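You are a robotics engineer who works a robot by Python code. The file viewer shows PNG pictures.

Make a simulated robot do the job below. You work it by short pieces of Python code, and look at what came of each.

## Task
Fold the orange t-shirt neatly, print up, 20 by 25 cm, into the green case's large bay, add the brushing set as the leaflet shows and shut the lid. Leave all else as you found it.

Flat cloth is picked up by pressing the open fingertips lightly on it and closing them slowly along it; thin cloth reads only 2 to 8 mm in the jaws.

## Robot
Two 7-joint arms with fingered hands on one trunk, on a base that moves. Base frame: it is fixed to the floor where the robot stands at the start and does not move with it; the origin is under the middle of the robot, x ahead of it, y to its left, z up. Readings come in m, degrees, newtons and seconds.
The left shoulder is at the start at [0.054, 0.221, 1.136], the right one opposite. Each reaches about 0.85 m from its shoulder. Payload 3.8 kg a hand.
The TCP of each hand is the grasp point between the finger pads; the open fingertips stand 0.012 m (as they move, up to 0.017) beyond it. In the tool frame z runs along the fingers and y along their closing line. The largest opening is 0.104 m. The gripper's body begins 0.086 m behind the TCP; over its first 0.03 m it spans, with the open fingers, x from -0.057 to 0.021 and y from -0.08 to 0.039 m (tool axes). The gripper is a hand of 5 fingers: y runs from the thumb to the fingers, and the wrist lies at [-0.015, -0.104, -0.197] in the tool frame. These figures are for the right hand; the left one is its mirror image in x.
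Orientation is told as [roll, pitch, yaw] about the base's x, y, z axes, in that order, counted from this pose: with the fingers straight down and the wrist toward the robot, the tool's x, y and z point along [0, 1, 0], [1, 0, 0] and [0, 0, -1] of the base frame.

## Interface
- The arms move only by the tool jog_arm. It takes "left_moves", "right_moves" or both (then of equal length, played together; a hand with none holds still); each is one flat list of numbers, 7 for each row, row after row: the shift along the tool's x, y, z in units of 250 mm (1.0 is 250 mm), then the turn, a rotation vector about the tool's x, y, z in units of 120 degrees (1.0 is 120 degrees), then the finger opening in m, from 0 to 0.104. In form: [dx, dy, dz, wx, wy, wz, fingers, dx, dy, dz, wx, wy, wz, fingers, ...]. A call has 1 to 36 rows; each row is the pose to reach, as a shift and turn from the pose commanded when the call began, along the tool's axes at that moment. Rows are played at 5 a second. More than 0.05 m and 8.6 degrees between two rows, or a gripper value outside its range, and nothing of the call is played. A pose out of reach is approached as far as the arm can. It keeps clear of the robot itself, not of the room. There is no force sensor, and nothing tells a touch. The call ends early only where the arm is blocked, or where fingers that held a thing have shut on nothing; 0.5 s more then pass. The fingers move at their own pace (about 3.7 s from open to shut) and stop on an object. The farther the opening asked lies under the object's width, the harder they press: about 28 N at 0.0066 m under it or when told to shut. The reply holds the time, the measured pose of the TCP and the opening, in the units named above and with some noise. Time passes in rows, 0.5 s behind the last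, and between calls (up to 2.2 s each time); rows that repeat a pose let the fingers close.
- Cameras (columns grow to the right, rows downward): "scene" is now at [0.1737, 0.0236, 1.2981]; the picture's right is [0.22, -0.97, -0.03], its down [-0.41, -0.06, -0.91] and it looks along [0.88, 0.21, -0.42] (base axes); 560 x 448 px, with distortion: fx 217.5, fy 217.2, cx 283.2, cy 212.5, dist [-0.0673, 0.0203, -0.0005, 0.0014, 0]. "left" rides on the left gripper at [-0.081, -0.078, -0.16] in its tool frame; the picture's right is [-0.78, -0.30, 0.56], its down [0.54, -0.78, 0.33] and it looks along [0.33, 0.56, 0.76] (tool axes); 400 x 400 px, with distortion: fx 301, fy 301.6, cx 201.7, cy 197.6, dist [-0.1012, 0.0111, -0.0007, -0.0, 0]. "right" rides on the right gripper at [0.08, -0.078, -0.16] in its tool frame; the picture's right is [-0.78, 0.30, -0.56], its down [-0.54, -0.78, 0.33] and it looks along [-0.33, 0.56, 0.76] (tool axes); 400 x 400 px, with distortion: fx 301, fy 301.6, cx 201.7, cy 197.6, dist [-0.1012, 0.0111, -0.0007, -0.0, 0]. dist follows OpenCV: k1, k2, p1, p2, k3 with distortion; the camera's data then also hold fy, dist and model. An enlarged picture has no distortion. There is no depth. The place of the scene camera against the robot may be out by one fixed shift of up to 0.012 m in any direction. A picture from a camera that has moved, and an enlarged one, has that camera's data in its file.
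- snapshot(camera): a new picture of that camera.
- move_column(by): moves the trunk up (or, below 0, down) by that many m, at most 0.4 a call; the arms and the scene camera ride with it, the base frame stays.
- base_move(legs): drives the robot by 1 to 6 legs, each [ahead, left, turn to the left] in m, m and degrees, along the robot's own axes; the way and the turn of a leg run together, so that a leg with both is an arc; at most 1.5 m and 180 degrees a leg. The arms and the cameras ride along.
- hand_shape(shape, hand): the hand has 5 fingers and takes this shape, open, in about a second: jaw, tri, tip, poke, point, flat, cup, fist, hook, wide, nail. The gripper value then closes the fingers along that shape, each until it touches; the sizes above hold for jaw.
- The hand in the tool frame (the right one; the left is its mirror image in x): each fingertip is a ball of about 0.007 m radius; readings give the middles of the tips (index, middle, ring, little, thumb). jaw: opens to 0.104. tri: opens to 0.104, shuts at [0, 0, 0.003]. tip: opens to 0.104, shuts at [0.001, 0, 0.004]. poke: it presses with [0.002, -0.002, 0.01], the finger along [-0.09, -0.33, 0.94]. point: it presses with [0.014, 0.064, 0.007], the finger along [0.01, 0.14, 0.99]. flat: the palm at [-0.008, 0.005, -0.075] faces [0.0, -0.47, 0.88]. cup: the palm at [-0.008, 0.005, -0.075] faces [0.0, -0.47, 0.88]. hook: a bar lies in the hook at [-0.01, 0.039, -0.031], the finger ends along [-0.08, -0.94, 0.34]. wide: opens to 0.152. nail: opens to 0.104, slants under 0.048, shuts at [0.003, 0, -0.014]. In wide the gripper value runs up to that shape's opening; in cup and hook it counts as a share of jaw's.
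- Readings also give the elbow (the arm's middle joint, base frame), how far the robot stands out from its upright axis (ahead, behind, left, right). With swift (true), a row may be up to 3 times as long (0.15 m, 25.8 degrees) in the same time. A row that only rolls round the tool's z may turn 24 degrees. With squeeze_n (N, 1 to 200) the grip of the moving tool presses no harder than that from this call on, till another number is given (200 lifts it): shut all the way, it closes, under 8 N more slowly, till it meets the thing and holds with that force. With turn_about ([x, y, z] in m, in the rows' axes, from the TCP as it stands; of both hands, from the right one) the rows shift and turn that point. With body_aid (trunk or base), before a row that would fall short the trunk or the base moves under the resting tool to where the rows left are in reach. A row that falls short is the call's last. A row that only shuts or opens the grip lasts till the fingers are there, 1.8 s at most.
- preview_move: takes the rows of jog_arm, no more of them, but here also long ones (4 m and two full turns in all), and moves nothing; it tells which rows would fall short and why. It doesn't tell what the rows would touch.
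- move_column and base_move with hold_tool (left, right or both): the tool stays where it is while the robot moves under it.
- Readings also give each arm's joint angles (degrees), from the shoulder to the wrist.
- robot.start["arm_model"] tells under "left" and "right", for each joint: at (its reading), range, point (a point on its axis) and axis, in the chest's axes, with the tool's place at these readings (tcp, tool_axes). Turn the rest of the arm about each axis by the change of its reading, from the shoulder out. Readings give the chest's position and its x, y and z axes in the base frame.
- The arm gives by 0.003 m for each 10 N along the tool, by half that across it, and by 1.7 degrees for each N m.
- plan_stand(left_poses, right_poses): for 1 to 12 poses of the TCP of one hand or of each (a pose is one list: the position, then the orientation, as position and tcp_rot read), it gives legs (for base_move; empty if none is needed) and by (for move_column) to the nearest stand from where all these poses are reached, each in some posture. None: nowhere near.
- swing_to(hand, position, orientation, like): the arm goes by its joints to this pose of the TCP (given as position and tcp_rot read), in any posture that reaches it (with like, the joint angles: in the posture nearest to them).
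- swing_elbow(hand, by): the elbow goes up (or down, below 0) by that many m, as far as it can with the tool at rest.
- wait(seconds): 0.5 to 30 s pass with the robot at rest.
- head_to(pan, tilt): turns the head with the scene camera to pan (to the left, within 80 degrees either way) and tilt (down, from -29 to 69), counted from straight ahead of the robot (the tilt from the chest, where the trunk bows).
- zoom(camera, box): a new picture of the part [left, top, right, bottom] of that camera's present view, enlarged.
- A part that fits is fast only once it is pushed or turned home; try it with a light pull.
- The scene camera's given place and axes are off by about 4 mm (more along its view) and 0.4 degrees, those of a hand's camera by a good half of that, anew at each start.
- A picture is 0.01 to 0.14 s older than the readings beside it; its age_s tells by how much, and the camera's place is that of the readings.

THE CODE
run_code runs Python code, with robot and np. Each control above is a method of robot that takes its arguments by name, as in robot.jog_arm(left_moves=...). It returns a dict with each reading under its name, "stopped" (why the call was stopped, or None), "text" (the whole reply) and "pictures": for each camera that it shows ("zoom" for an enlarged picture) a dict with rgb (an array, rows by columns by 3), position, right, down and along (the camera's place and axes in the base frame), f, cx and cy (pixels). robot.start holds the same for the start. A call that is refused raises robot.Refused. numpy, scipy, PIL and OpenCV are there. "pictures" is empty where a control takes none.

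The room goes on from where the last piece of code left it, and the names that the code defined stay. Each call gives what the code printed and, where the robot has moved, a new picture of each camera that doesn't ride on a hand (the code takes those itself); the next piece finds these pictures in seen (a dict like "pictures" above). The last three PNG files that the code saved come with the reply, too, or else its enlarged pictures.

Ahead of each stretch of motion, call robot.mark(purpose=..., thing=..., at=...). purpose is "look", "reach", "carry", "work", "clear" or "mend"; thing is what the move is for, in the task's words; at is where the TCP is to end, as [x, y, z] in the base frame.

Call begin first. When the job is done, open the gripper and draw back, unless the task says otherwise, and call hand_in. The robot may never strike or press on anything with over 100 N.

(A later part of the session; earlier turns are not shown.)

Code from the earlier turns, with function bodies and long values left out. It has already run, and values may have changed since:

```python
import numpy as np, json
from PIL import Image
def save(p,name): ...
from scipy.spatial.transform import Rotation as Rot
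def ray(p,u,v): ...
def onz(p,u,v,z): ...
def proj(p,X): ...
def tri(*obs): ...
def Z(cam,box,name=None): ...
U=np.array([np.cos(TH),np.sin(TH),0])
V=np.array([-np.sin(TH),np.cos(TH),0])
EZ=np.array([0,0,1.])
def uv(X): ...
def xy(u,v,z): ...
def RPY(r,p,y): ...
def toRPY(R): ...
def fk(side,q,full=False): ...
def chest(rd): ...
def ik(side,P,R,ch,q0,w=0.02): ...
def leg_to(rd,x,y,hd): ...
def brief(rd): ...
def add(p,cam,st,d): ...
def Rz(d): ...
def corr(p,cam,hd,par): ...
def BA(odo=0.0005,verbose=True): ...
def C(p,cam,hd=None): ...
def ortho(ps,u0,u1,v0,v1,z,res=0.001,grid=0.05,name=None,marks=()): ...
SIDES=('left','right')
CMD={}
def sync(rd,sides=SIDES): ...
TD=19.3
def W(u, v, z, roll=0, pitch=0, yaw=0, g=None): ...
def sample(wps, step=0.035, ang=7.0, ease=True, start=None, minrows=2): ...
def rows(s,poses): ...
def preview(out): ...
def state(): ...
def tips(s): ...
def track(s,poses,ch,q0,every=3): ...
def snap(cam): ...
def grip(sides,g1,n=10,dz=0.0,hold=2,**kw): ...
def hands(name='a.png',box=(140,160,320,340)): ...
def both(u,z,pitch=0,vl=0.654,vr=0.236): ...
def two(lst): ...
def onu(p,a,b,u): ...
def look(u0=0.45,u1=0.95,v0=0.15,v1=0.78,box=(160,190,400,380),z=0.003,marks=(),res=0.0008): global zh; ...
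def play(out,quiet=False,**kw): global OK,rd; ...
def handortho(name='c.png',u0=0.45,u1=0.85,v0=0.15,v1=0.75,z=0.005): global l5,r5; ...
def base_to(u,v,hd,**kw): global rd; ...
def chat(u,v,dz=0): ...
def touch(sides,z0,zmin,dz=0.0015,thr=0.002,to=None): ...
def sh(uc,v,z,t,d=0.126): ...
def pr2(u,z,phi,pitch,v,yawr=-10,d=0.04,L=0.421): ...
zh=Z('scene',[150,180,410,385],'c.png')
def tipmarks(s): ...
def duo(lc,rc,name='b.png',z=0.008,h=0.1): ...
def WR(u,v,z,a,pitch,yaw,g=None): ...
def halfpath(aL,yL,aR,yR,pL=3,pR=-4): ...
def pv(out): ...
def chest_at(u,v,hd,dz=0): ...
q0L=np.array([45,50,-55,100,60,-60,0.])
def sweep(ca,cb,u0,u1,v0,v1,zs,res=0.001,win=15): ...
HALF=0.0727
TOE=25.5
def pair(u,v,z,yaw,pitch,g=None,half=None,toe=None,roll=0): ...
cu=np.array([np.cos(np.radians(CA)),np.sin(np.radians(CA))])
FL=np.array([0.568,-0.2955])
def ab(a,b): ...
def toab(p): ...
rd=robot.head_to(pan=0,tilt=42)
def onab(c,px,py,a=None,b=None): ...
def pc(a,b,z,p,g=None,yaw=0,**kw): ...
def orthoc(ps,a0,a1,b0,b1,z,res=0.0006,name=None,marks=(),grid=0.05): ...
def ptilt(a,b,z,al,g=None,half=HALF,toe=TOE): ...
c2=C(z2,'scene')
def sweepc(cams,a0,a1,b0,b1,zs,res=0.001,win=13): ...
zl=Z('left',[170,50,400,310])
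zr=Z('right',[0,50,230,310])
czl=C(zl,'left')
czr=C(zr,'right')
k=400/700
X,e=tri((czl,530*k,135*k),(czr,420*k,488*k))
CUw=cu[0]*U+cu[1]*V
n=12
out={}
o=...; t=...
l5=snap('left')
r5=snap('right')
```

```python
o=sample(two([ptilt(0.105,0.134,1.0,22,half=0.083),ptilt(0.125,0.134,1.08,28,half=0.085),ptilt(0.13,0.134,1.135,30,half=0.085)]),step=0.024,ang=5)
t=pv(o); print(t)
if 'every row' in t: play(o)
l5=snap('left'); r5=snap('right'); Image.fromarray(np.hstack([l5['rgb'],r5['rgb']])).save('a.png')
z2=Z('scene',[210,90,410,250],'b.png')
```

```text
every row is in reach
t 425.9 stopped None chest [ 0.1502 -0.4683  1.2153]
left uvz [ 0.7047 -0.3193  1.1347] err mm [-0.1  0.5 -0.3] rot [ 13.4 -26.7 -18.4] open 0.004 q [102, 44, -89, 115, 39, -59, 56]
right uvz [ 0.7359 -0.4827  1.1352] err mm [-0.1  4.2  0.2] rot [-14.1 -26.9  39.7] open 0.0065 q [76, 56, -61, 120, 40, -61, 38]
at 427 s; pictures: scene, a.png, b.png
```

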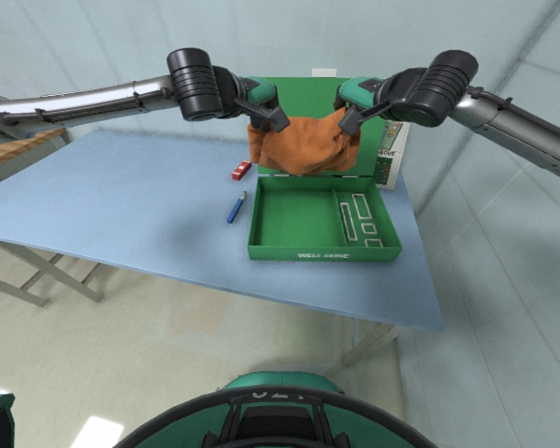

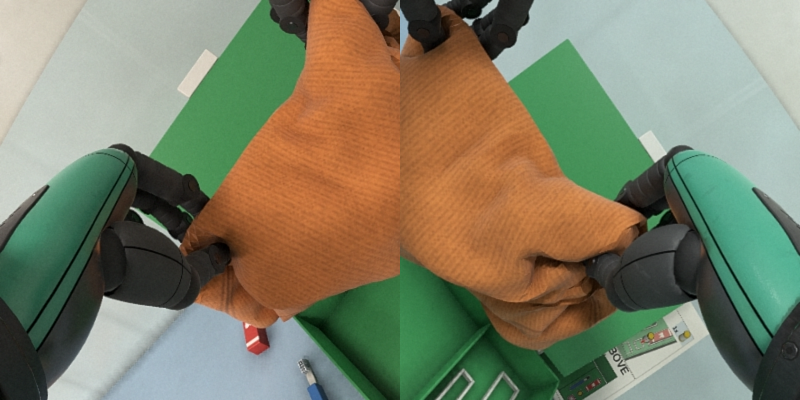

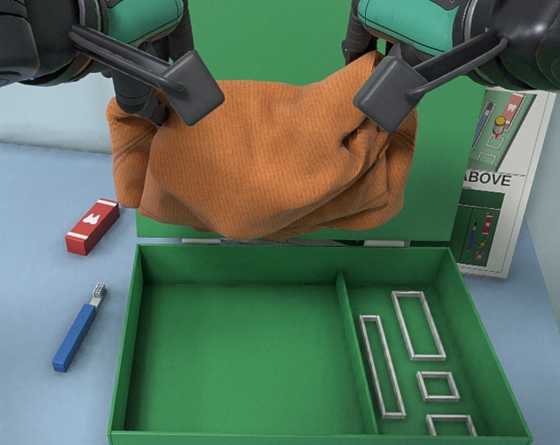

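```python
zslot=Z('scene',[325,170,410,260],'c.png'); cslot=C(zslot,'scene'); FLslot=FL.copy()
zleaf=Z('scene',[370,95,425,195]); 
robot.mark(purpose='mend',thing='orange t-shirt, to the table for refolding',at=xy(0.72,0.2,0.84).tolist())
base_to(0.02,0.20,19.3)
state()
l5=snap('left'); r5=snap('right'); Image.fromarray(np.hstack([l5['rgb'],r5['rgb']])).save('a.png')
z2=Z('scene',[210,90,410,250],'b.png')
```

```text
base [0.0249 0.2156] 18.6 stopped None
t 431.6 stopped None chest [0.0169 0.2143 1.2152]
left uvz [0.5906 0.2433 1.1349] err mm [0. 0. 0.] rot [ 13.7 -27.1 -30.4] open 0.0038 q [102, 44, -89, 116, 38, -60, 57]
right uvz [0.5861 0.0765 1.1355] err mm [0. 0. 0.] rot [-14.1 -26.9  27.5] open 0.0065 q [76, 56, -61, 120, 40, -61, 38]
at 433 s; pictures: scene, c.png, a.png, b.png
```

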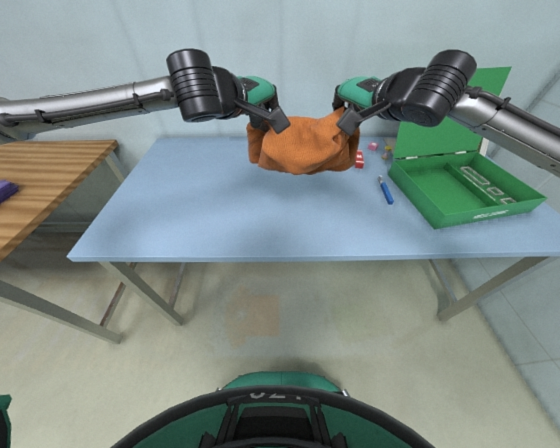

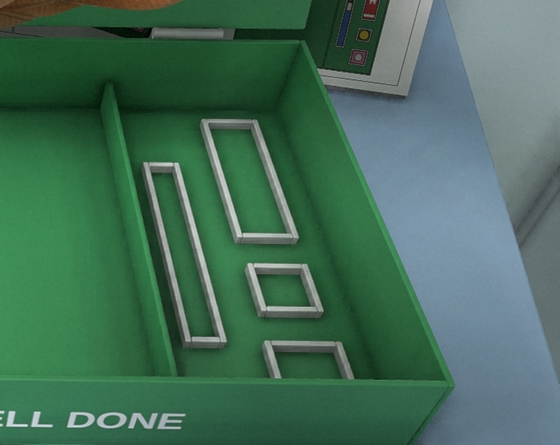

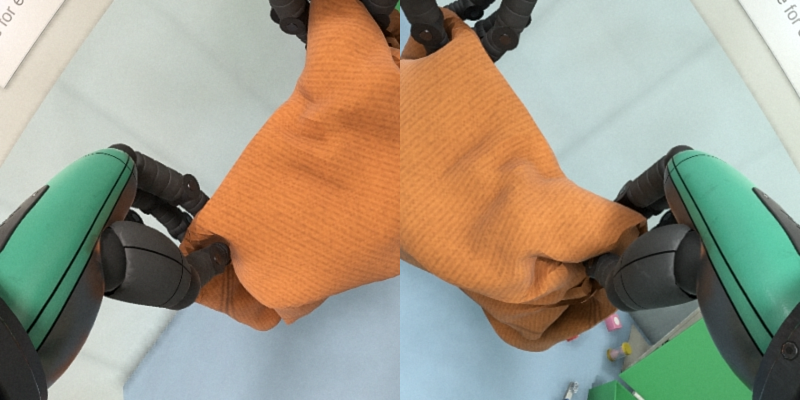

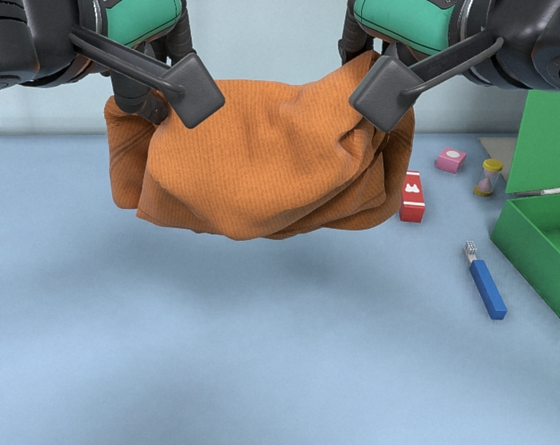

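```python
c2=C(z2,'scene'); cl=C(l5,'left'); cr=C(r5,'right')
for n_,o_ in [('shL',[(c2,122,208),(cl,265,329)]),('hemL',[(c2,137,215),(cl,283,323)]),('shR',[(c2,375,227),(cr,135,351)]),('bunch',[(c2,235,240),(cl,395,279)])]:
    X,e=tri(*o_); print(n_,uv(X).round(3),e)
def pt(u,v,z,al,g=None,half=HALF,toe=TOE,yaw=0):
    Rr=Rz(TD+yaw)@Rot.from_rotvec([0,-np.radians(al),0]).as_matrix(); a=np.radians(yaw); lx,ly=-np.sin(a),np.cos(a)
    return ([xy(u+half*lx,v+half*ly,z),Rr@RPY(0,0,-toe),g],[xy(u-half*lx,v-half*ly,z),Rr@RPY(0,0,toe),g])
h=0.084
path=two([pt(0.53,0.20,1.09,15,half=h),pt(0.50,0.20,1.03,5,half=h),pt(0.545,0.20,0.985,0,half=h),pt(0.62,0.20,0.93,0,half=h),pt(0.68,0.20,0.875,0,half=h),pt(0.705,0.20,0.845,0,half=h)])
o=sample(path,step=0.02); print(pv(o),len(o['left']))
for dz in (0,-0.1):
  ch=chest_at(0.22,0.2,19.3,dz)
  for u_,al in [(0.92,0),(0.95,10),(0.98,20),(1.0,30),(1.03,40)]:
    p=pt(u_,0.2,0.815,al,half=0.085)[0]; q,e,an=ik('left',p[0],p[1],ch,q0L); print(dz,u_,al,q.round(0),round(e,4))
```

```text
shL [0.66  0.289 0.993] [0.0036, 0.0036]
hemL [0.65  0.272 0.99 ] [0.0022, 0.0022]
shR [0.64  0.014 0.982] [0.0092, 0.0092]
bunch [0.559 0.179 1.023] [0.0048, 0.0048]
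every row is in reach 24
0 0.92 0 [ 68.   4. -56.  25.  59. -42. -12.] 0.0
0 0.95 10 [ 68.   1. -56.  19.  60. -29. -18.] 0.0
0 0.98 20 [ 67.  -3. -38.  11.  55. -16. -35.] 0.0066
0 1.0 30 [ 64.  -3. -37.  11.  86.  -6. -70.] 0.0143
0 1.03 40 [ 62.  -4. -35.  11.   5.   8.   6.] 0.0381
-0.1 0.92 0 [ 71.  14. -57.  47.  55. -56.   0.] 0.0
-0.1 0.95 10 [ 70.  14. -57.  46.  50. -45.   0.] 0.0
-0.1 0.98 20 [ 69.  12. -57.  42.  45. -33.   0.] 0.0
-0.1 1.0 30 [ 65.  10. -54.  40.  35. -21.   3.] 0.0
-0.1 1.03 40 [ 73.   1. -77.  16.  53.   2.   2.] 0.0001
at 433 s; pictures: scene
```

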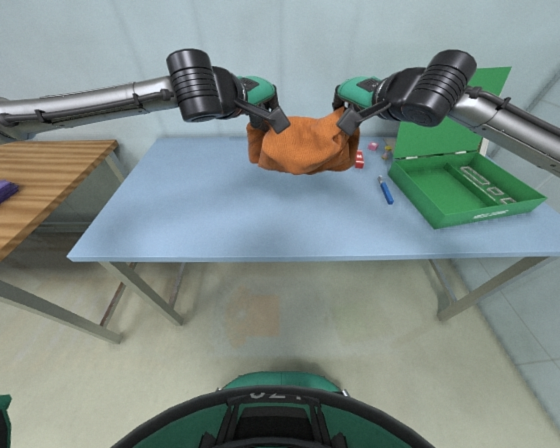

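```python
path=two([pt(0.55,0.19,1.09,5,half=h),pt(0.52,0.19,1.02,-20,half=h),pt(0.55,0.19,0.98,-22,half=h),pt(0.61,0.19,0.94,-20,half=h),pt(0.665,0.19,0.89,-16,half=h),pt(0.70,0.19,0.85,-12,half=h)])
o=sample(path,step=0.02,ang=5); t=pv(o); print(t,len(o['left']))
if 'every row' in t: play(o)
l5=snap('left'); r5=snap('right'); Image.fromarray(np.hstack([l5['rgb'],r5['rgb']])).save('a.png')
look(0.42,0.85,-0.05,0.42,box=(215,150,385,286))
```

```text
every row is in reach 25
t 438.5 stopped None chest [0.0167 0.2141 1.2147]
left uvz [0.6993 0.271  0.8522] err mm [-0.7 -3.   2.2] rot [ -5.5  10.8 -26. ] open 0.0027 q [80, 0, -85, 17, 90, -52, -10]
right uvz [0.6994 0.1092 0.8521] err mm [-0.6  3.2  2.1] rot [ 5.6 10.7 26.3] open 0.0063 q [77, 0, -64, 14, 74, -55, -18]
at 440 s; pictures: scene, a.png, b.png, c.png
```

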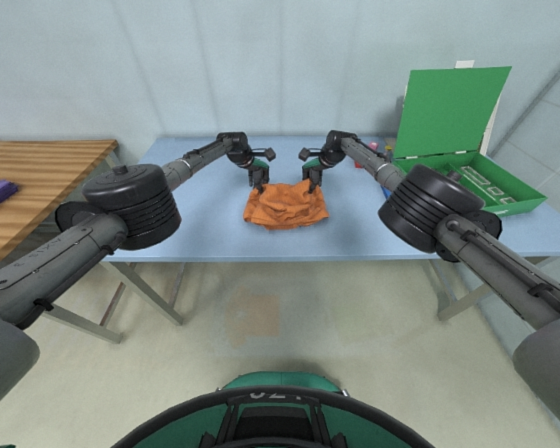

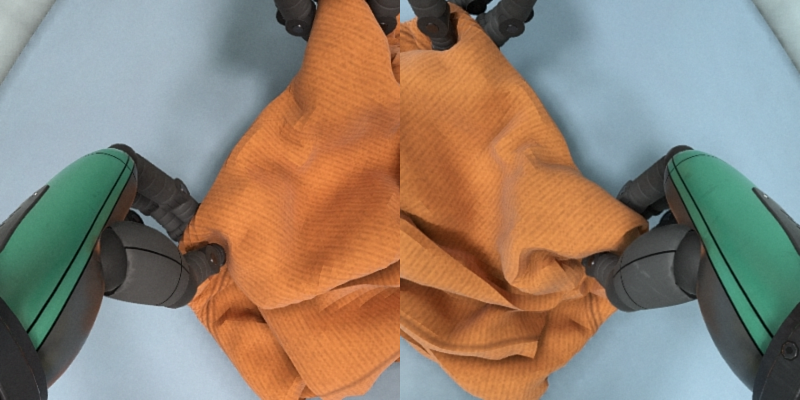

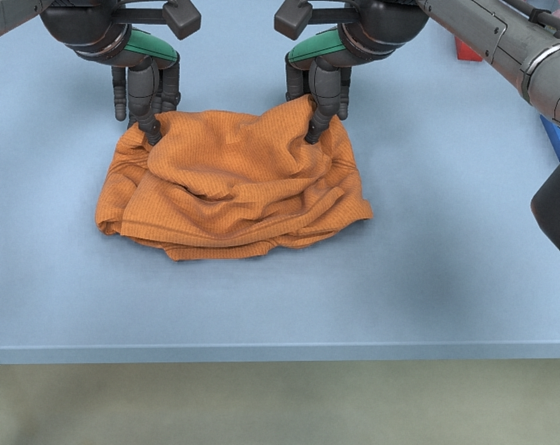

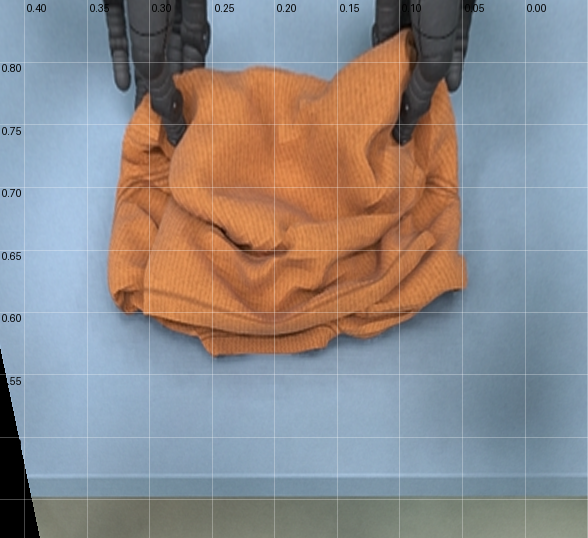

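```python
path=two([pt(0.69,0.19,0.829,-12,half=h),pt(0.655,0.19,0.825,-12,half=h),pt(0.62,0.19,0.825,-12,half=h)])
o=sample(path,step=0.011,ang=5); t=pv(o); print(t,len(o['left']))
if 'every row' in t: play(o)
l5=snap('left'); r5=snap('right'); Image.fromarray(np.hstack([l5['rgb'],r5['rgb']])).save('a.png')
look(0.42,0.85,-0.05,0.42,box=(215,165,385,301))
```

```text
every row is in reach 11
t 444.7 stopped None chest [0.0164 0.2134 1.216 ]
left uvz [0.6212 0.2707 0.8293] err mm [ 1.2 -3.3  4.3] rot [ -5.2  10.3 -26. ] open 0.0027 q [79, 25, -96, 66, 77, -47, 23]
right uvz [0.6207 0.108  0.828 ] err mm [0.7 2.  3. ] rot [ 5.5 10.7 26.3] open 0.0063 q [65, 26, -71, 65, 65, -57, 11]
at 446 s; pictures: scene, a.png, b.png, c.png
```

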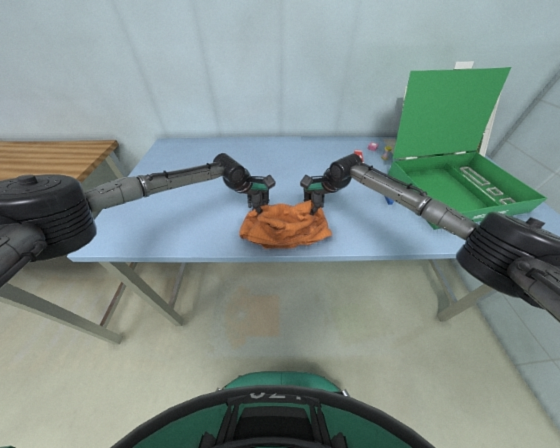

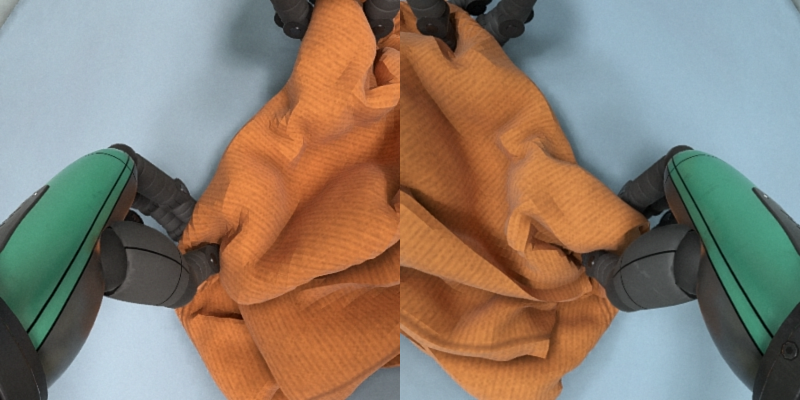

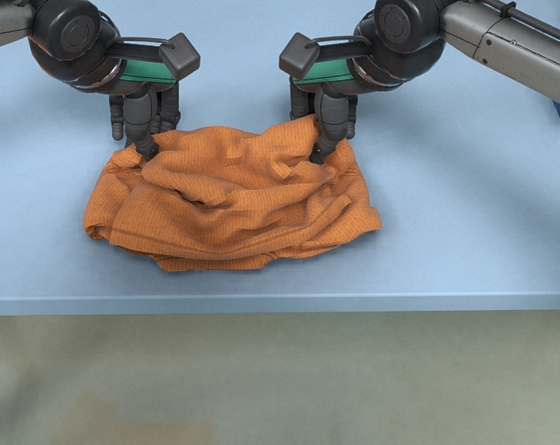

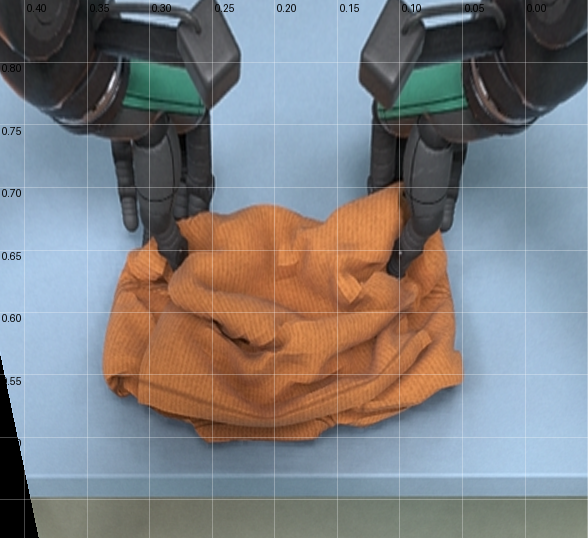

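```python
o1={}
for s in SIDES:
    P,R,g0=CMD[s]
    o1[s]=[[P+EZ*dz,R,g] for dz,g in zip([0.005,0.011,0.015,0.018,0.021,0.025],[0.0,0.006,0.014,0.022,0.03,0.034])]
st={s:o1[s][-1] for s in SIDES}
o2=sample(two([pt(0.625,0.19,0.89,-8,0.036,half=0.088),pt(0.58,0.19,0.93,5,0.04,half=0.11,toe=30)]),step=0.02,ang=5,start=st)
o={s:o1[s]+o2[s] for s in SIDES}
t=pv(o); print(t)
if 'every row' in t: play(o)
l5=snap('left'); r5=snap('right'); Image.fromarray(np.hstack([l5['rgb'],r5['rgb']])).resize((1400,700),Image.BICUBIC).save('a.png')
look(0.42,0.80,-0.02,0.40,box=(225,180,345,276),z=0.02)
```

```text
every row is in reach
t 452.2 stopped None chest [0.0168 0.2134 1.2157]
left uvz [0.5794 0.2997 0.9309] err mm [-0.6 -0.3  0.9] rot [  2.7  -4.5 -29.8] open 0.0374 q [87, 46, -96, 103, 54, -46, 41]
right uvz [0.5795 0.0801 0.9302] err mm [-0.5  0.1  0.2] rot [-2.5 -4.3 30.1] open 0.0388 q [64, 48, -67, 102, 54, -55, 22]
at 452 s; pictures: scene, a.png, b.png, c.png
```

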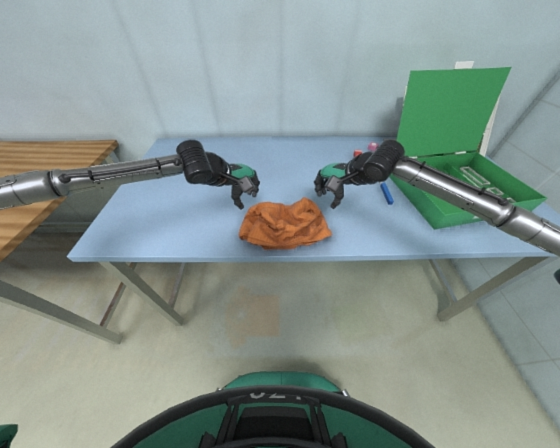

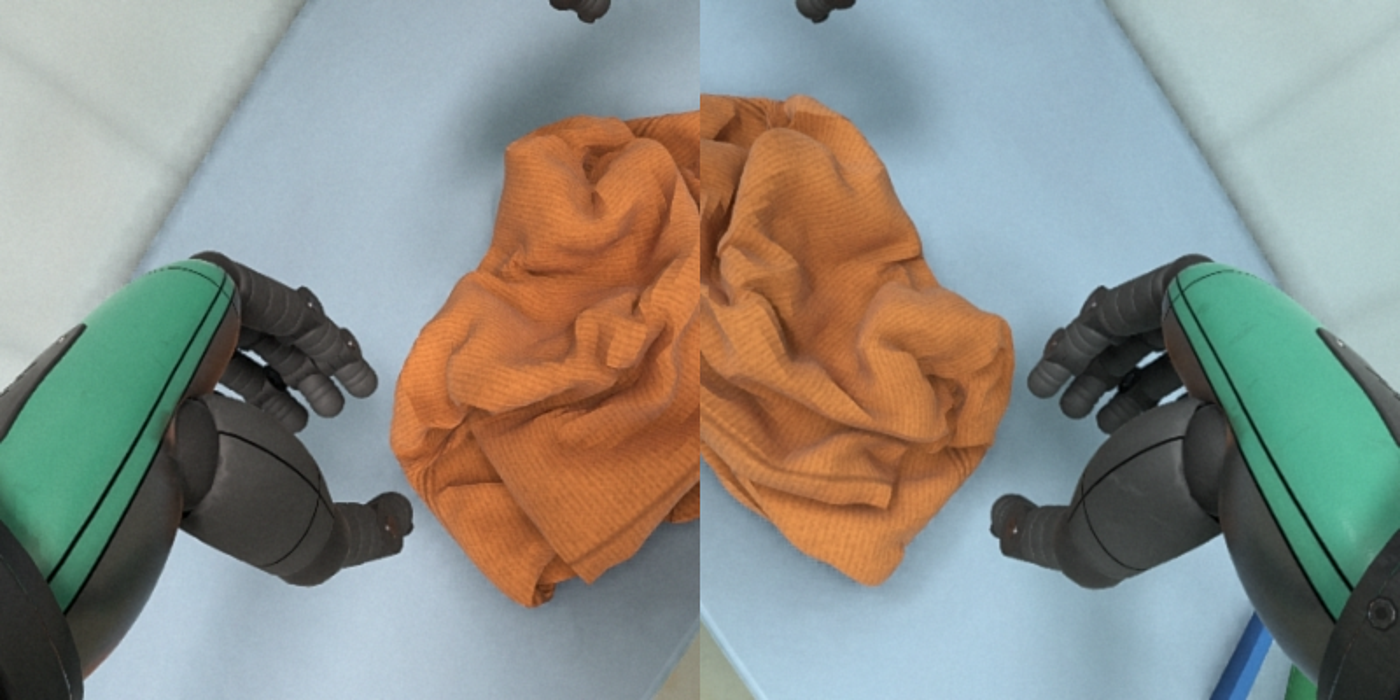

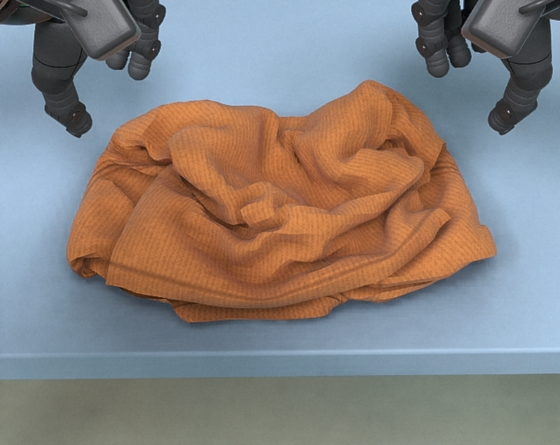

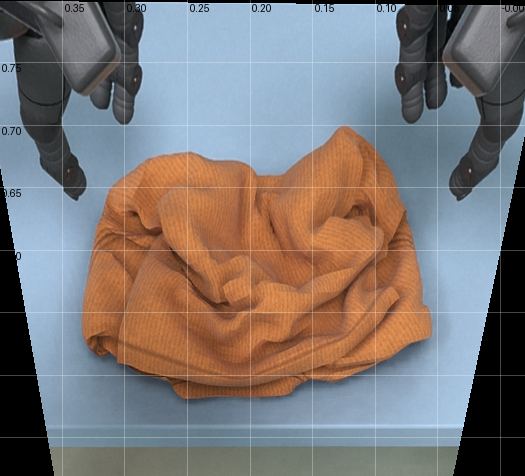

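```python
cs=C(zh,'scene'); cl=C(l5,'left'); cr=C(r5,'right'); k=400/700
for n_,o_ in [('hemL',[(cs,104,281),(cl,592*k,583*k)]),('hemL side far',[(cs,170,170),(cl,468*k,424*k)]),('shL',[(cs,77,273),(cl,532*k,605*k)]),('hemR a',[(cs,451,218),(cr,188*k,508*k)]),('hemR b',[(cs,440,208),(cr,190*k,487*k)]),('shR',[(cs,495,255),(cr,172*k,585*k)]),('belly R',[(cs,428,163),(cr,243*k,437*k)])]:
    X,e=tri(*o_); print(n_,uv(X).round(4),e)
a=Z('left',[250,230,390,370]); b=Z('right',[10,220,150,360])
Image.fromarray(np.hstack([a['rgb'],b['rgb']])).resize((1400,700),Image.BICUBIC).save('a.png')
```

```text
hemL [0.5177 0.3071 0.816 ] [0.0018, 0.0018]
hemL side far [0.6224 0.2751 0.8057] [0.0018, 0.0018]
shL [0.5396 0.3336 0.7956] [0.0019, 0.0019]
hemR a [0.5583 0.0817 0.8274] [0.0002, 0.0002]
hemR b [0.5622 0.0897 0.8334] [0.0006, 0.0006]
shR [0.5353 0.0549 0.8169] [0.0005, 0.0005]
belly R [0.5967 0.0951 0.8408] [0.0014, 0.0014]
at 452 s; pictures: a.png
```

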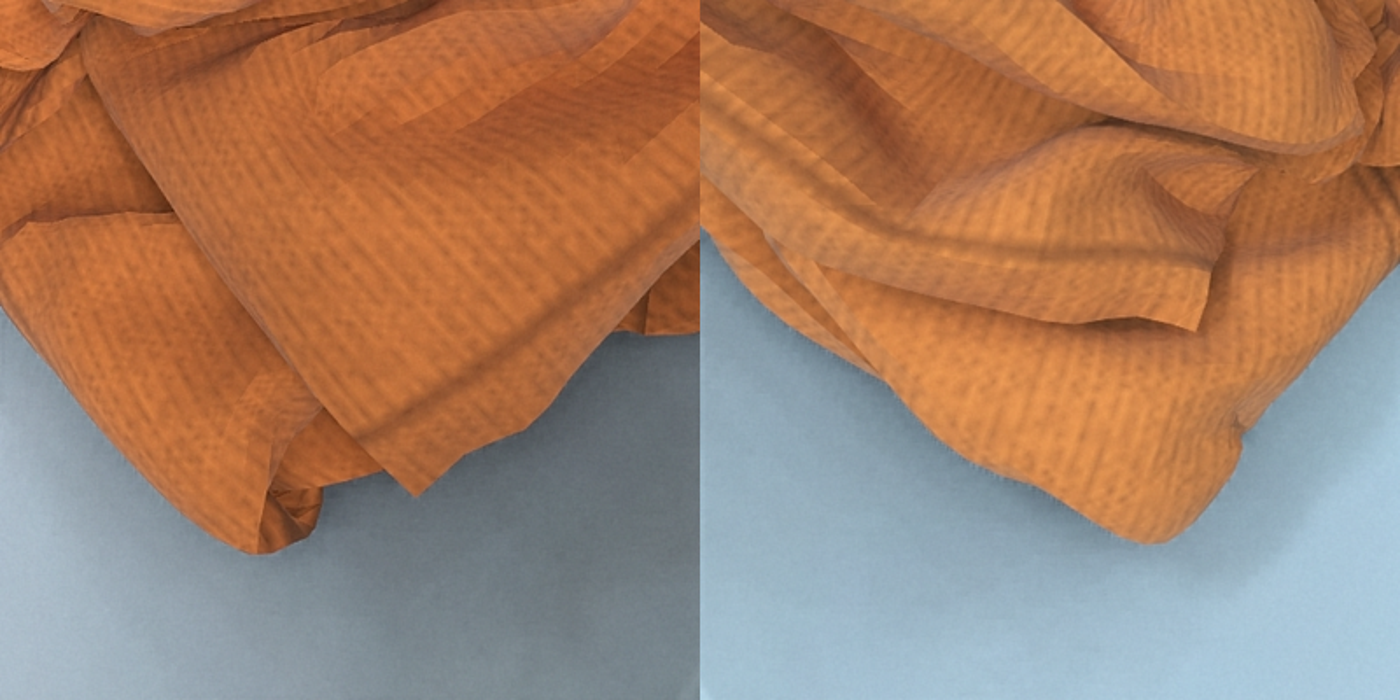

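```python
zsl=Z('scene',[236,226,276,258],'b.png'); zsr=Z('scene',[295,218,337,252],'c.png')
```

```text
at 452 s; pictures: b.png, c.png
```

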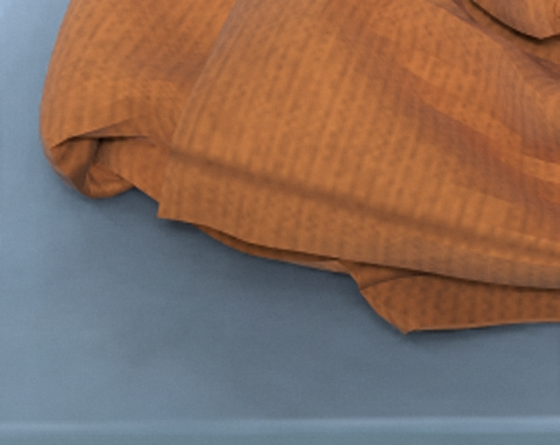

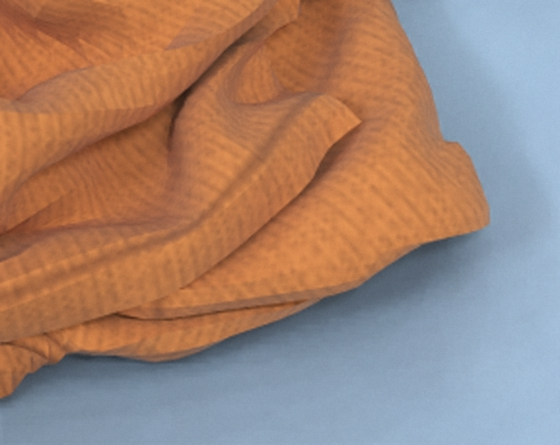

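```python
csl=C(zsl,'scene'); csr=C(zsr,'scene'); ca=C(a,'left'); cb=C(b,'right')
for n_,o_ in [('hemL',[(csl,158,217),(ca,418*k,497*k)]),('stitchL',[(csl,168,150),(ca,358*k,442*k)]),('shL',[(csl,88,196),(ca,262*k,553*k)]),('hem pt2',[(csl,240,238),(ca,527*k,428*k)]),
              ('hemR',[(csr,361,123),(cb,497*k,330*k)]),('stitchR',[(csr,318,97),(cb,515*k,268*k)]),('shR',[(csr,488,228),(cb,455*k,543*k)]),('notchR',[(csr,444,141),(cb,543*k,428*k)]),('stitch mid',[(csr,175,238),(cb,205*k,240*k)]),('sh edge',[(csr,365,283),(cb,270*k,462*k)])]:
    X,e=tri(*o_); print(n_,uv(X).round(4),e)
print(uv(onz(csl,408,333,0.806)))
```

```text
hemL [0.5195 0.308  0.8094] [0.0007, 0.0007]
stitchL [0.5285 0.3053 0.8213] [0.0008, 0.0008]
shL [0.5399 0.3329 0.7908] [0.0042, 0.0042]
hem pt2 [0.5107 0.2882 0.8142] [0.0016, 0.0016]
hemR [0.5576 0.0818 0.8276] [0.0004, 0.0004]
stitchR [0.5683 0.0896 0.8242] [0.0002, 0.0002]
shR [0.5361 0.0536 0.8149] [0.0005, 0.0005]
notchR [0.5583 0.0608 0.8197] [0.0002, 0.0002]
stitch mid [0.527  0.1255 0.8228] [0.002, 0.002]
sh edge [0.5172 0.0855 0.8198] [0.0005, 0.0005]
[0.4916 0.2537 0.806 ]
at 452 s; pictures: none, as the robot has not moved
```

```python
robot.mark(purpose='mend',thing='orange t-shirt, hem corners (open the half fold)',at=xy(0.551,0.103,0.825).tolist())
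cb0=C(b,'right'); ca0=C(a,'left')
o=sample(two([(W(0.535,0.305,0.875,0,-15,-30,0.035),W(0.551,0.103,0.856,0,0,49,0.036))]),step=0.02,ang=5)
t=pv(o); print(t)
if 'every row' in t: play(o)
l5=snap('left'); r5=snap('right')
a,b=hands('/tmp/h.jpg',box=(160,180,360,380)); Image.fromarray(np.hstack([a['rgb'],b['rgb']])).resize((1400,700),Image.BICUBIC).save('a.png')
print(tips('right'),tips('left'))
```

```text
every row is in reach
t 454.7 stopped None chest [0.0169 0.2136 1.2149]
left uvz [0.5353 0.3054 0.8754] err mm [0.3 0.4 0.4] rot [  0.  -15.1 -30. ] open 0.035 q [73, 56, -95, 113, 23, -35, 61]
right uvz [0.5514 0.1034 0.8564] err mm [0.4 0.4 0.4] rot [ 0.  -0.1 49. ] open 0.0369 q [60, 45, -71, 94, 69, -48, -6]
[[0.5643 0.1268 0.8529]
 [0.5762 0.1145 0.8519]
 [0.589  0.1046 0.8568]
 [0.6013 0.0959 0.8688]
 [0.5339 0.0832 0.8536]] [[0.554  0.2877 0.8783]
 [0.5627 0.3021 0.878 ]
 [0.5698 0.3158 0.8809]
 [0.5776 0.3309 0.8944]
 [0.5141 0.3172 0.8662]]
at 456 s; pictures: scene, a.png
```

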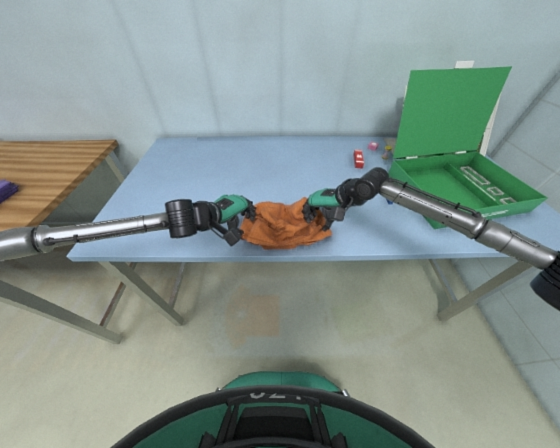

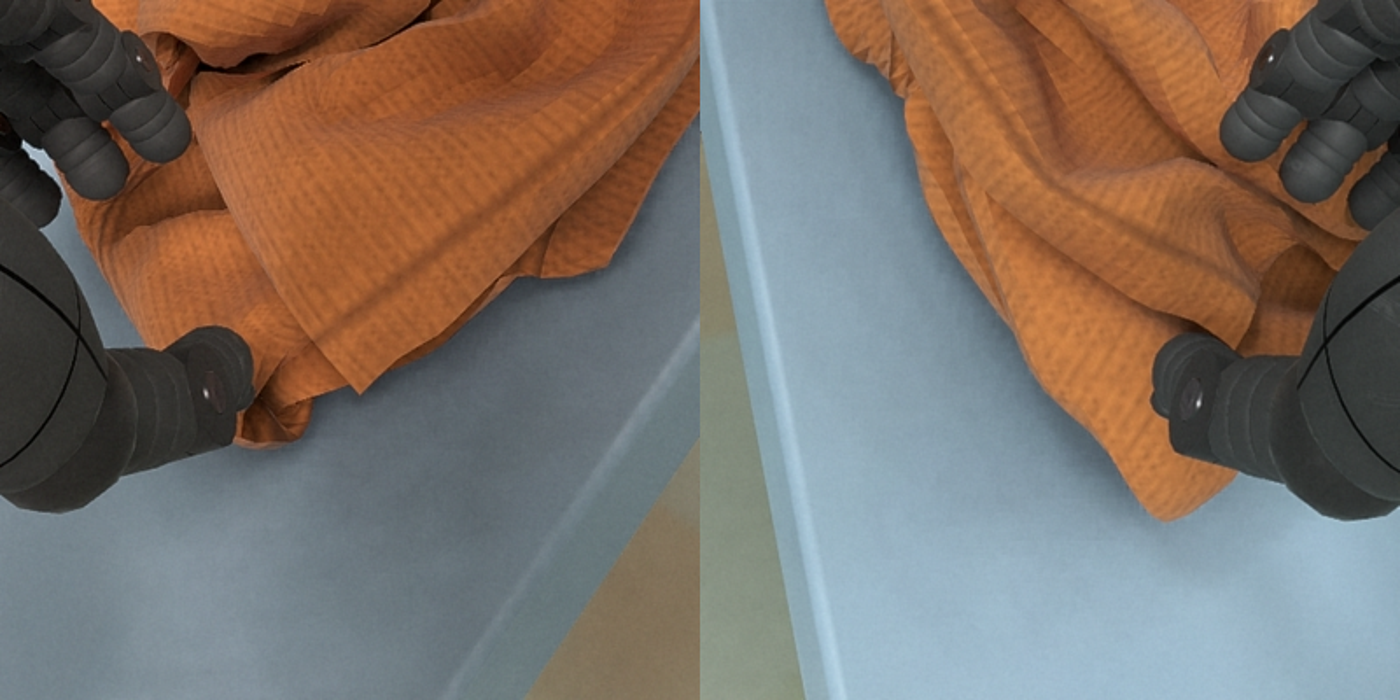

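```python
ca=C(a,'left'); cb=C(b,'right')
for n_,o_ in [('hemL',[(csl,158,217),(ca0,418*k,497*k),(ca,361*k,393*k)]),('stitchL',[(csl,168,150),(ca0,358*k,442*k),(ca,315*k,340*k)]),('hem pt2',[(ca0,527*k,428*k),(ca,447*k,330*k)]),('sh edge',[(ca0,644*k,335*k),(ca,541*k,276*k)]),('necktip',[(csl,408,333),(ca,608*k,267*k)]),
              ('hemR',[(csr,361,123),(cb0,497*k,330*k),(cb,536*k,348*k)]),('stitchR',[(csr,318,97),(cb0,515*k,268*k),(cb,556*k,295*k)]),('shR',[(csr,488,228),(cb0,455*k,543*k),(cb,467*k,520*k)]),('stitch mid',[(csr,175,238),(cb0,205*k,240*k),(cb,358*k,190*k)]),('sh edge',[(csr,365,283),(cb0,270*k,462*k),(cb,345*k,393*k)]),('crest',[(cb0,400*k,125*k),(cb,480*k,158*k)])]:
    X,e=tri(*o_); print(n_,uv(X).round(4),e)
```

```text
hemL [0.5186 0.3069 0.8141] [0.0023, 0.0003, 0.0022]
stitchL [0.5269 0.304  0.8269] [0.0024, 0.0004, 0.0021]
hem pt2 [0.5094 0.2854 0.821 ] [0.0008, 0.0008]
sh edge [0.505  0.2637 0.811 ] [0.0, 0.0]
necktip [0.4993 0.2536 0.7978] [0.0021, 0.0021]
hemR [0.5577 0.082  0.8287] [0.0009, 0.0005, 0.0012]
stitchR [0.567  0.0905 0.8277] [0.0012, 0.0009, 0.0018]
shR [0.5372 0.0533 0.815 ] [0.001, 0.0013, 0.002]
stitch mid [0.5283 0.1254 0.8226] [0.0019, 0.0026, 0.0021]
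sh edge [0.5175 0.0856 0.8199] [0.0008, 0.0004, 0.0006]
crest [0.5656 0.1259 0.819 ] [0.0015, 0.0015]
at 456 s; pictures: none, as the robot has not moved
```

```python
def TH(u,v,z,pitch,yaw,g,roll=0):
    # pose given by where the thumb tip's middle is
    R=Rz(TD)@RPY(roll,pitch,yaw); return [xy(u,v,z)-R@np.array([0,-(g/2+0.008),0.0028]),R,g]
g=0.036
pL=lambda u,v,z,g=g: TH(u,v,z,-35,-65,g); pR=lambda u,v,z,g=g: TH(u,v,z,-35,49,g)
o1=sample(two([(pL(0.523,0.322,0.845),pR(0.532,0.080,0.845)),(pL(0.524,0.321,0.8185),pR(0.533,0.081,0.819))]),step=0.012,ang=6)
st={s:o1[s][-1] for s in SIDES}
o2=sample(two([(pL(0.538,0.290,0.818),pR(0.552,0.103,0.818))]),step=0.007,start=st,ease=False)
o={s:o1[s]+o2[s] for s in SIDES}
t=pv(o); print(t,len(o['left']))
if 'every row' in t: play(o)
a,b=hands('/tmp/h.jpg',box=(140,160,340,360)); Image.fromarray(np.hstack([a['rgb'],b['rgb']])).resize((1400,700),Image.BICUBIC).save('a.png')
z2=Z('scene',[225,180,345,276],'b.png')
print(tips('right'),tips('left'))
```

```text
every row is in reach 16
t 460.2 stopped None chest [0.0169 0.2135 1.2149]
left uvz [0.5467 0.2722 0.8357] err mm [0.4 0.1 0.5] rot [  0.  -35.1 -64.9] open 0.0348 q [74, 47, -108, 85, 22, 24, 45]
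right uvz [0.5651 0.1179 0.8359] err mm [0.2 0.1 0.7] rot [  0.  -34.8  48.9] open 0.0369 q [31, 44, -50, 90, 112, -16, -66]
[[0.5764 0.1393 0.848 ]
 [0.5888 0.1276 0.8463]
 [0.5996 0.1155 0.8508]
 [0.6073 0.1014 0.8616]
 [0.5527 0.1031 0.8187]] [[0.5508 0.2493 0.847 ]
 [0.5662 0.256  0.8468]
 [0.5795 0.264  0.8493]
 [0.5926 0.2761 0.8617]
 [0.538  0.2898 0.8187]]
at 460 s; pictures: scene, a.png, b.png
```

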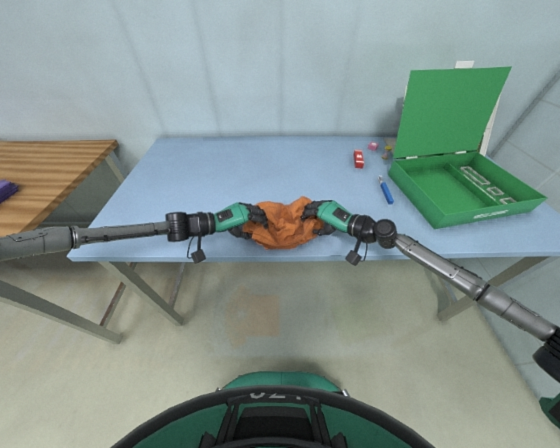

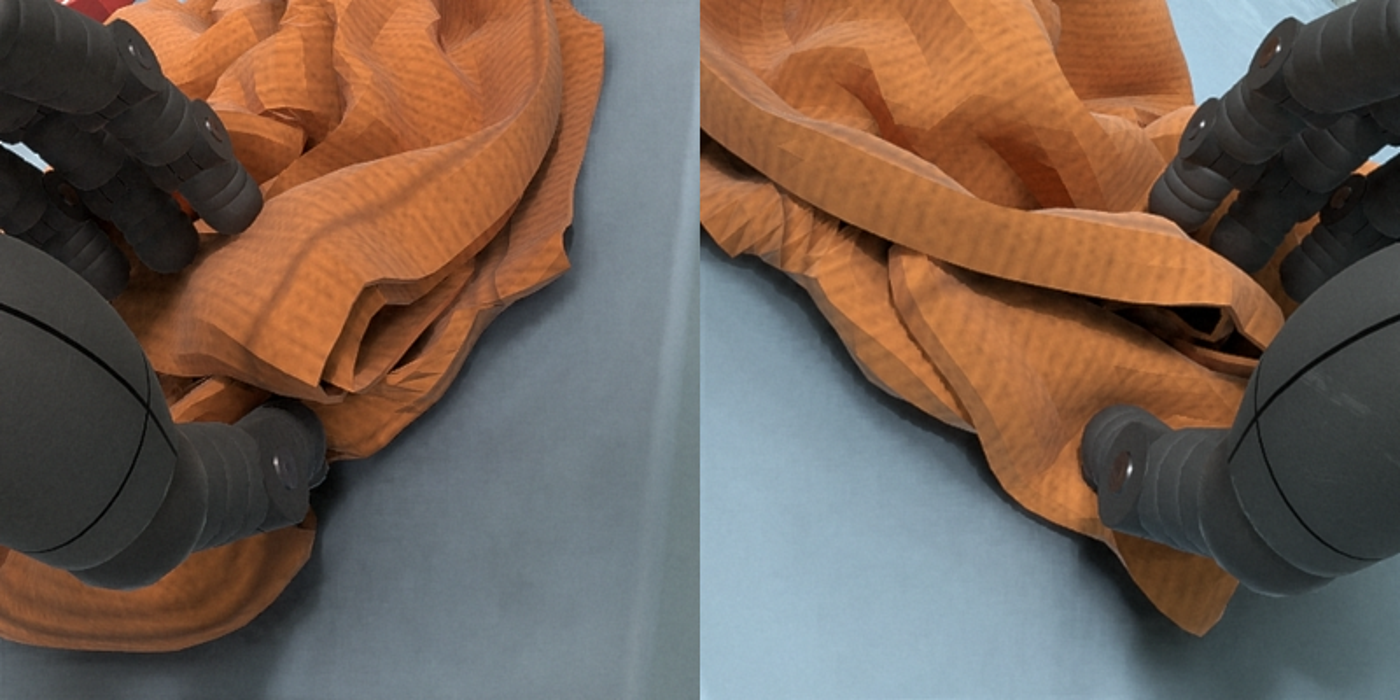

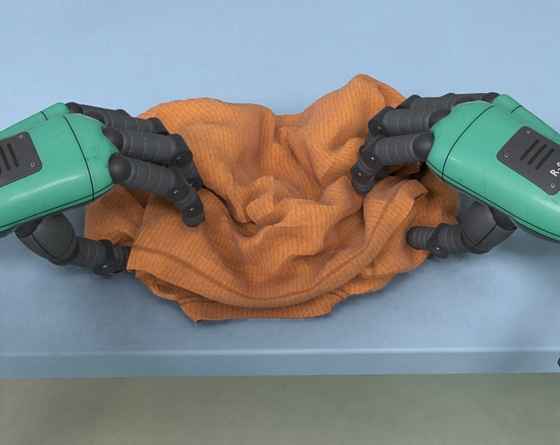

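```python
ca=C(a,'left'); cb=C(b,'right'); c2=C(z2,'scene')
def tool(s,X): P=np.array(rd[s+'_position']); R=RPY(*rd[s+'_tcp_rot']); return R.T@(X-P)
for n_,s,o_ in [('hemL corner','left',[(c2,127,268),(ca,318*k,388*k)]),('stitchL','left',[(c2,134,249),(ca,245*k,345*k)]),('hemL pt2','left',[(c2,157,286),(ca,365*k,283*k)]),
   ('hemR corner','right',[(c2,428,189),(cb,585*k,322*k)]),('hemR pt','right',[(c2,414,200),(cb,530*k,304*k)]),('stitchR','right',[(c2,405,180),(cb,470*k,215*k)]),
   ('thumbR','right',[(c2,413,237),(cb,410*k,435*k)]),('thumbL','left',[(c2,128,260),(ca,295*k,430*k)])]:
    X,e=tri(*o_); print(n_,uv(X).round(4),tool(s,X).round(4),e)
z3=Z('scene',[290,205,332,245],'b.png')
```

```text
hemL corner [0.5155 0.2926 0.8333] [-0.0195 -0.0273 -0.0163] [0.0014, 0.0014]
stitchL [0.5255 0.2888 0.8412] [-0.0122 -0.0165 -0.0184] [0.0024, 0.0024]
hemL pt2 [0.5061 0.2743 0.8347] [-0.0358 -0.0162 -0.0102] [0.0061, 0.0061]
hemR corner [0.5586 0.1001 0.8555] [-0.0068 -0.0034 -0.0263] [0.0004, 0.0004]
hemR pt [0.5542 0.1086 0.8507] [ 0.0021 -0.0032 -0.0203] [0.0011, 0.0011]
stitchR [0.553  0.1208 0.8604] [ 0.011   0.0092 -0.0234] [0.008, 0.008]
thumbR [0.5503 0.1064 0.8174] [ 0.0036 -0.0257  0.0047] [0.0009, 0.0009]
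thumbL [0.5268 0.2936 0.8259] [-0.0089 -0.0284 -0.0079] [0.0009, 0.0009]
at 460 s; pictures: b.png
```

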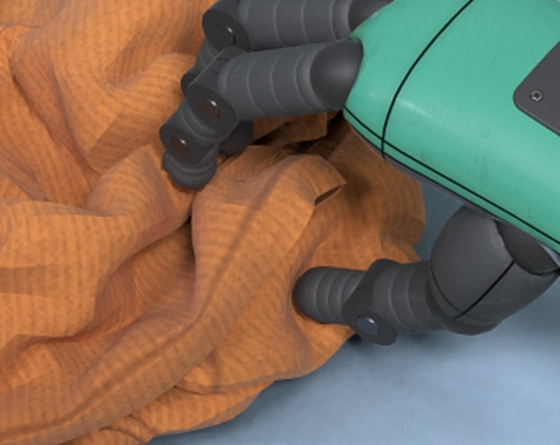

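```python
n=8; out={}
for s,dz in (('left',0.002),('right',0.006)):
    P,R,g0=CMD[s]
    out[s]=[[P+EZ*dz*min(1,(i+1)/3),R,g0*(1-(i+1)/n)] for i in range(n)]; out[s]+=[out[s][-1]]*2
play(out)
if min(rd['left_opening'],rd['right_opening'])>0.0003:
    o=sample(two([(W(0.553,0.278,0.90,0,-30,-58),W(0.562,0.113,0.90,0,-30,49))]),step=0.016,ang=5)
    t=pv(o); print(t)
    if 'every row' in t: play(o)
a,b=hands('/tmp/h.jpg',box=(140,140,400,400)); Image.fromarray(np.hstack([a['rgb'],b['rgb']])).resize((1400,700),Image.BICUBIC).save('a.png')
z2=Z('scene',[225,170,345,266],'b.png')
```

```text
t 463.4 stopped None chest [0.0167 0.2136 1.2154]
left uvz [0.5469 0.2724 0.8373] err mm [0.5 0.2 0.1] rot [  0.  -35.1 -64.9] open 0.0057 q [74, 48, -108, 85, 22, 24, 45]
right uvz [0.5654 0.1184 0.8418] err mm [0.5 0.5 0.6] rot [ -0.1 -34.9  49. ] open 0.0051 q [33, 46, -52, 91, 113, -16, -66]
every row is in reach
t 465.5 stopped None chest [0.0169 0.2134 1.2157]
left uvz [0.5527 0.2777 0.9004] err mm [-0.3 -0.3  0.4] rot [ -0.1 -29.9 -58.2] open 0.0055 q [88, 53, -114, 99, 22, 9, 55]
right uvz [0.5619 0.1127 0.9004] err mm [-0.1 -0.3  0.4] rot [  0.1 -30.1  48.8] open 0.0032 q [55, 56, -73, 101, 92, -12, -28]
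at 466 s; pictures: scene, a.png, b.png
```

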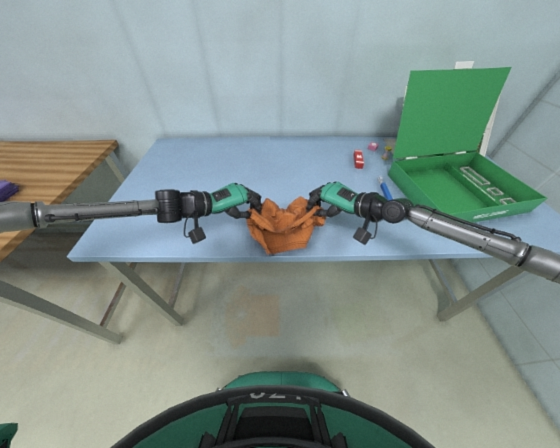

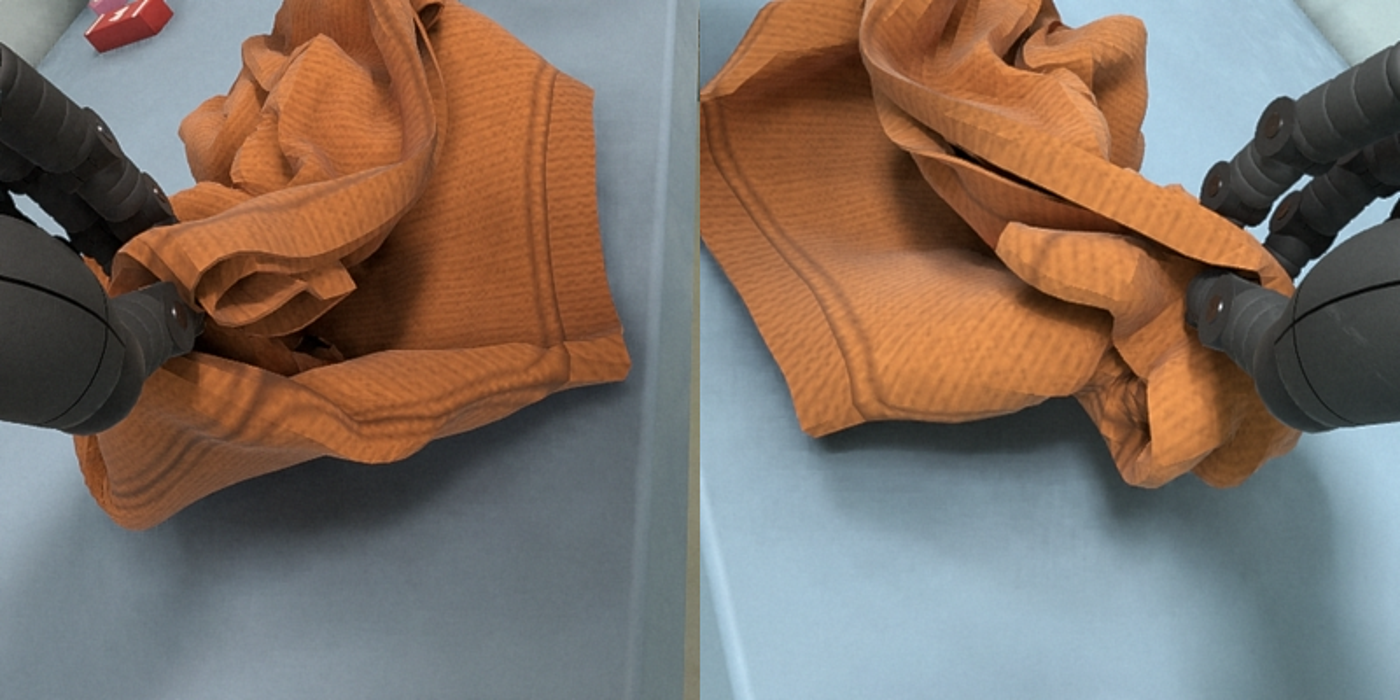

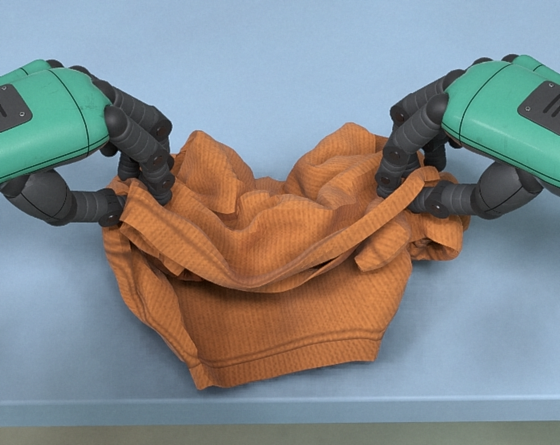

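```python
o=sample(two([(W(0.575,0.287,0.945,0,-28,-52),W(0.578,0.103,0.945,0,-28,47)),(W(0.61,0.29,0.99,0,-25,-48),W(0.61,0.10,0.99,0,-25,45))]),step=0.018,ang=5)
t=pv(o); print(t)
if 'every row' in t: play(o)
a,b=hands('/tmp/h.jpg',box=(100,100,400,400)); Image.fromarray(np.hstack([a['rgb'],b['rgb']])).resize((1400,700),Image.BICUBIC).save('a.png')
z2=Z('scene',[210,140,360,260],'b.png')
```

```text
every row is in reach
t 468.1 stopped None chest [0.0169 0.2136 1.2155]
left uvz [0.6103 0.2902 0.9904] err mm [0.3 0.2 0.4] rot [  0.  -25.1 -48. ] open 0.0053 q [116, 45, -133, 98, 32, 2, 70]
right uvz [0.6104 0.1008 0.9901] err mm [0.4 0.8 0.1] rot [ -0.3 -25.   45.2] open 0.0015 q [69, 54, -72, 98, 82, -28, -8]
at 470 s; pictures: scene, a.png, b.png
```

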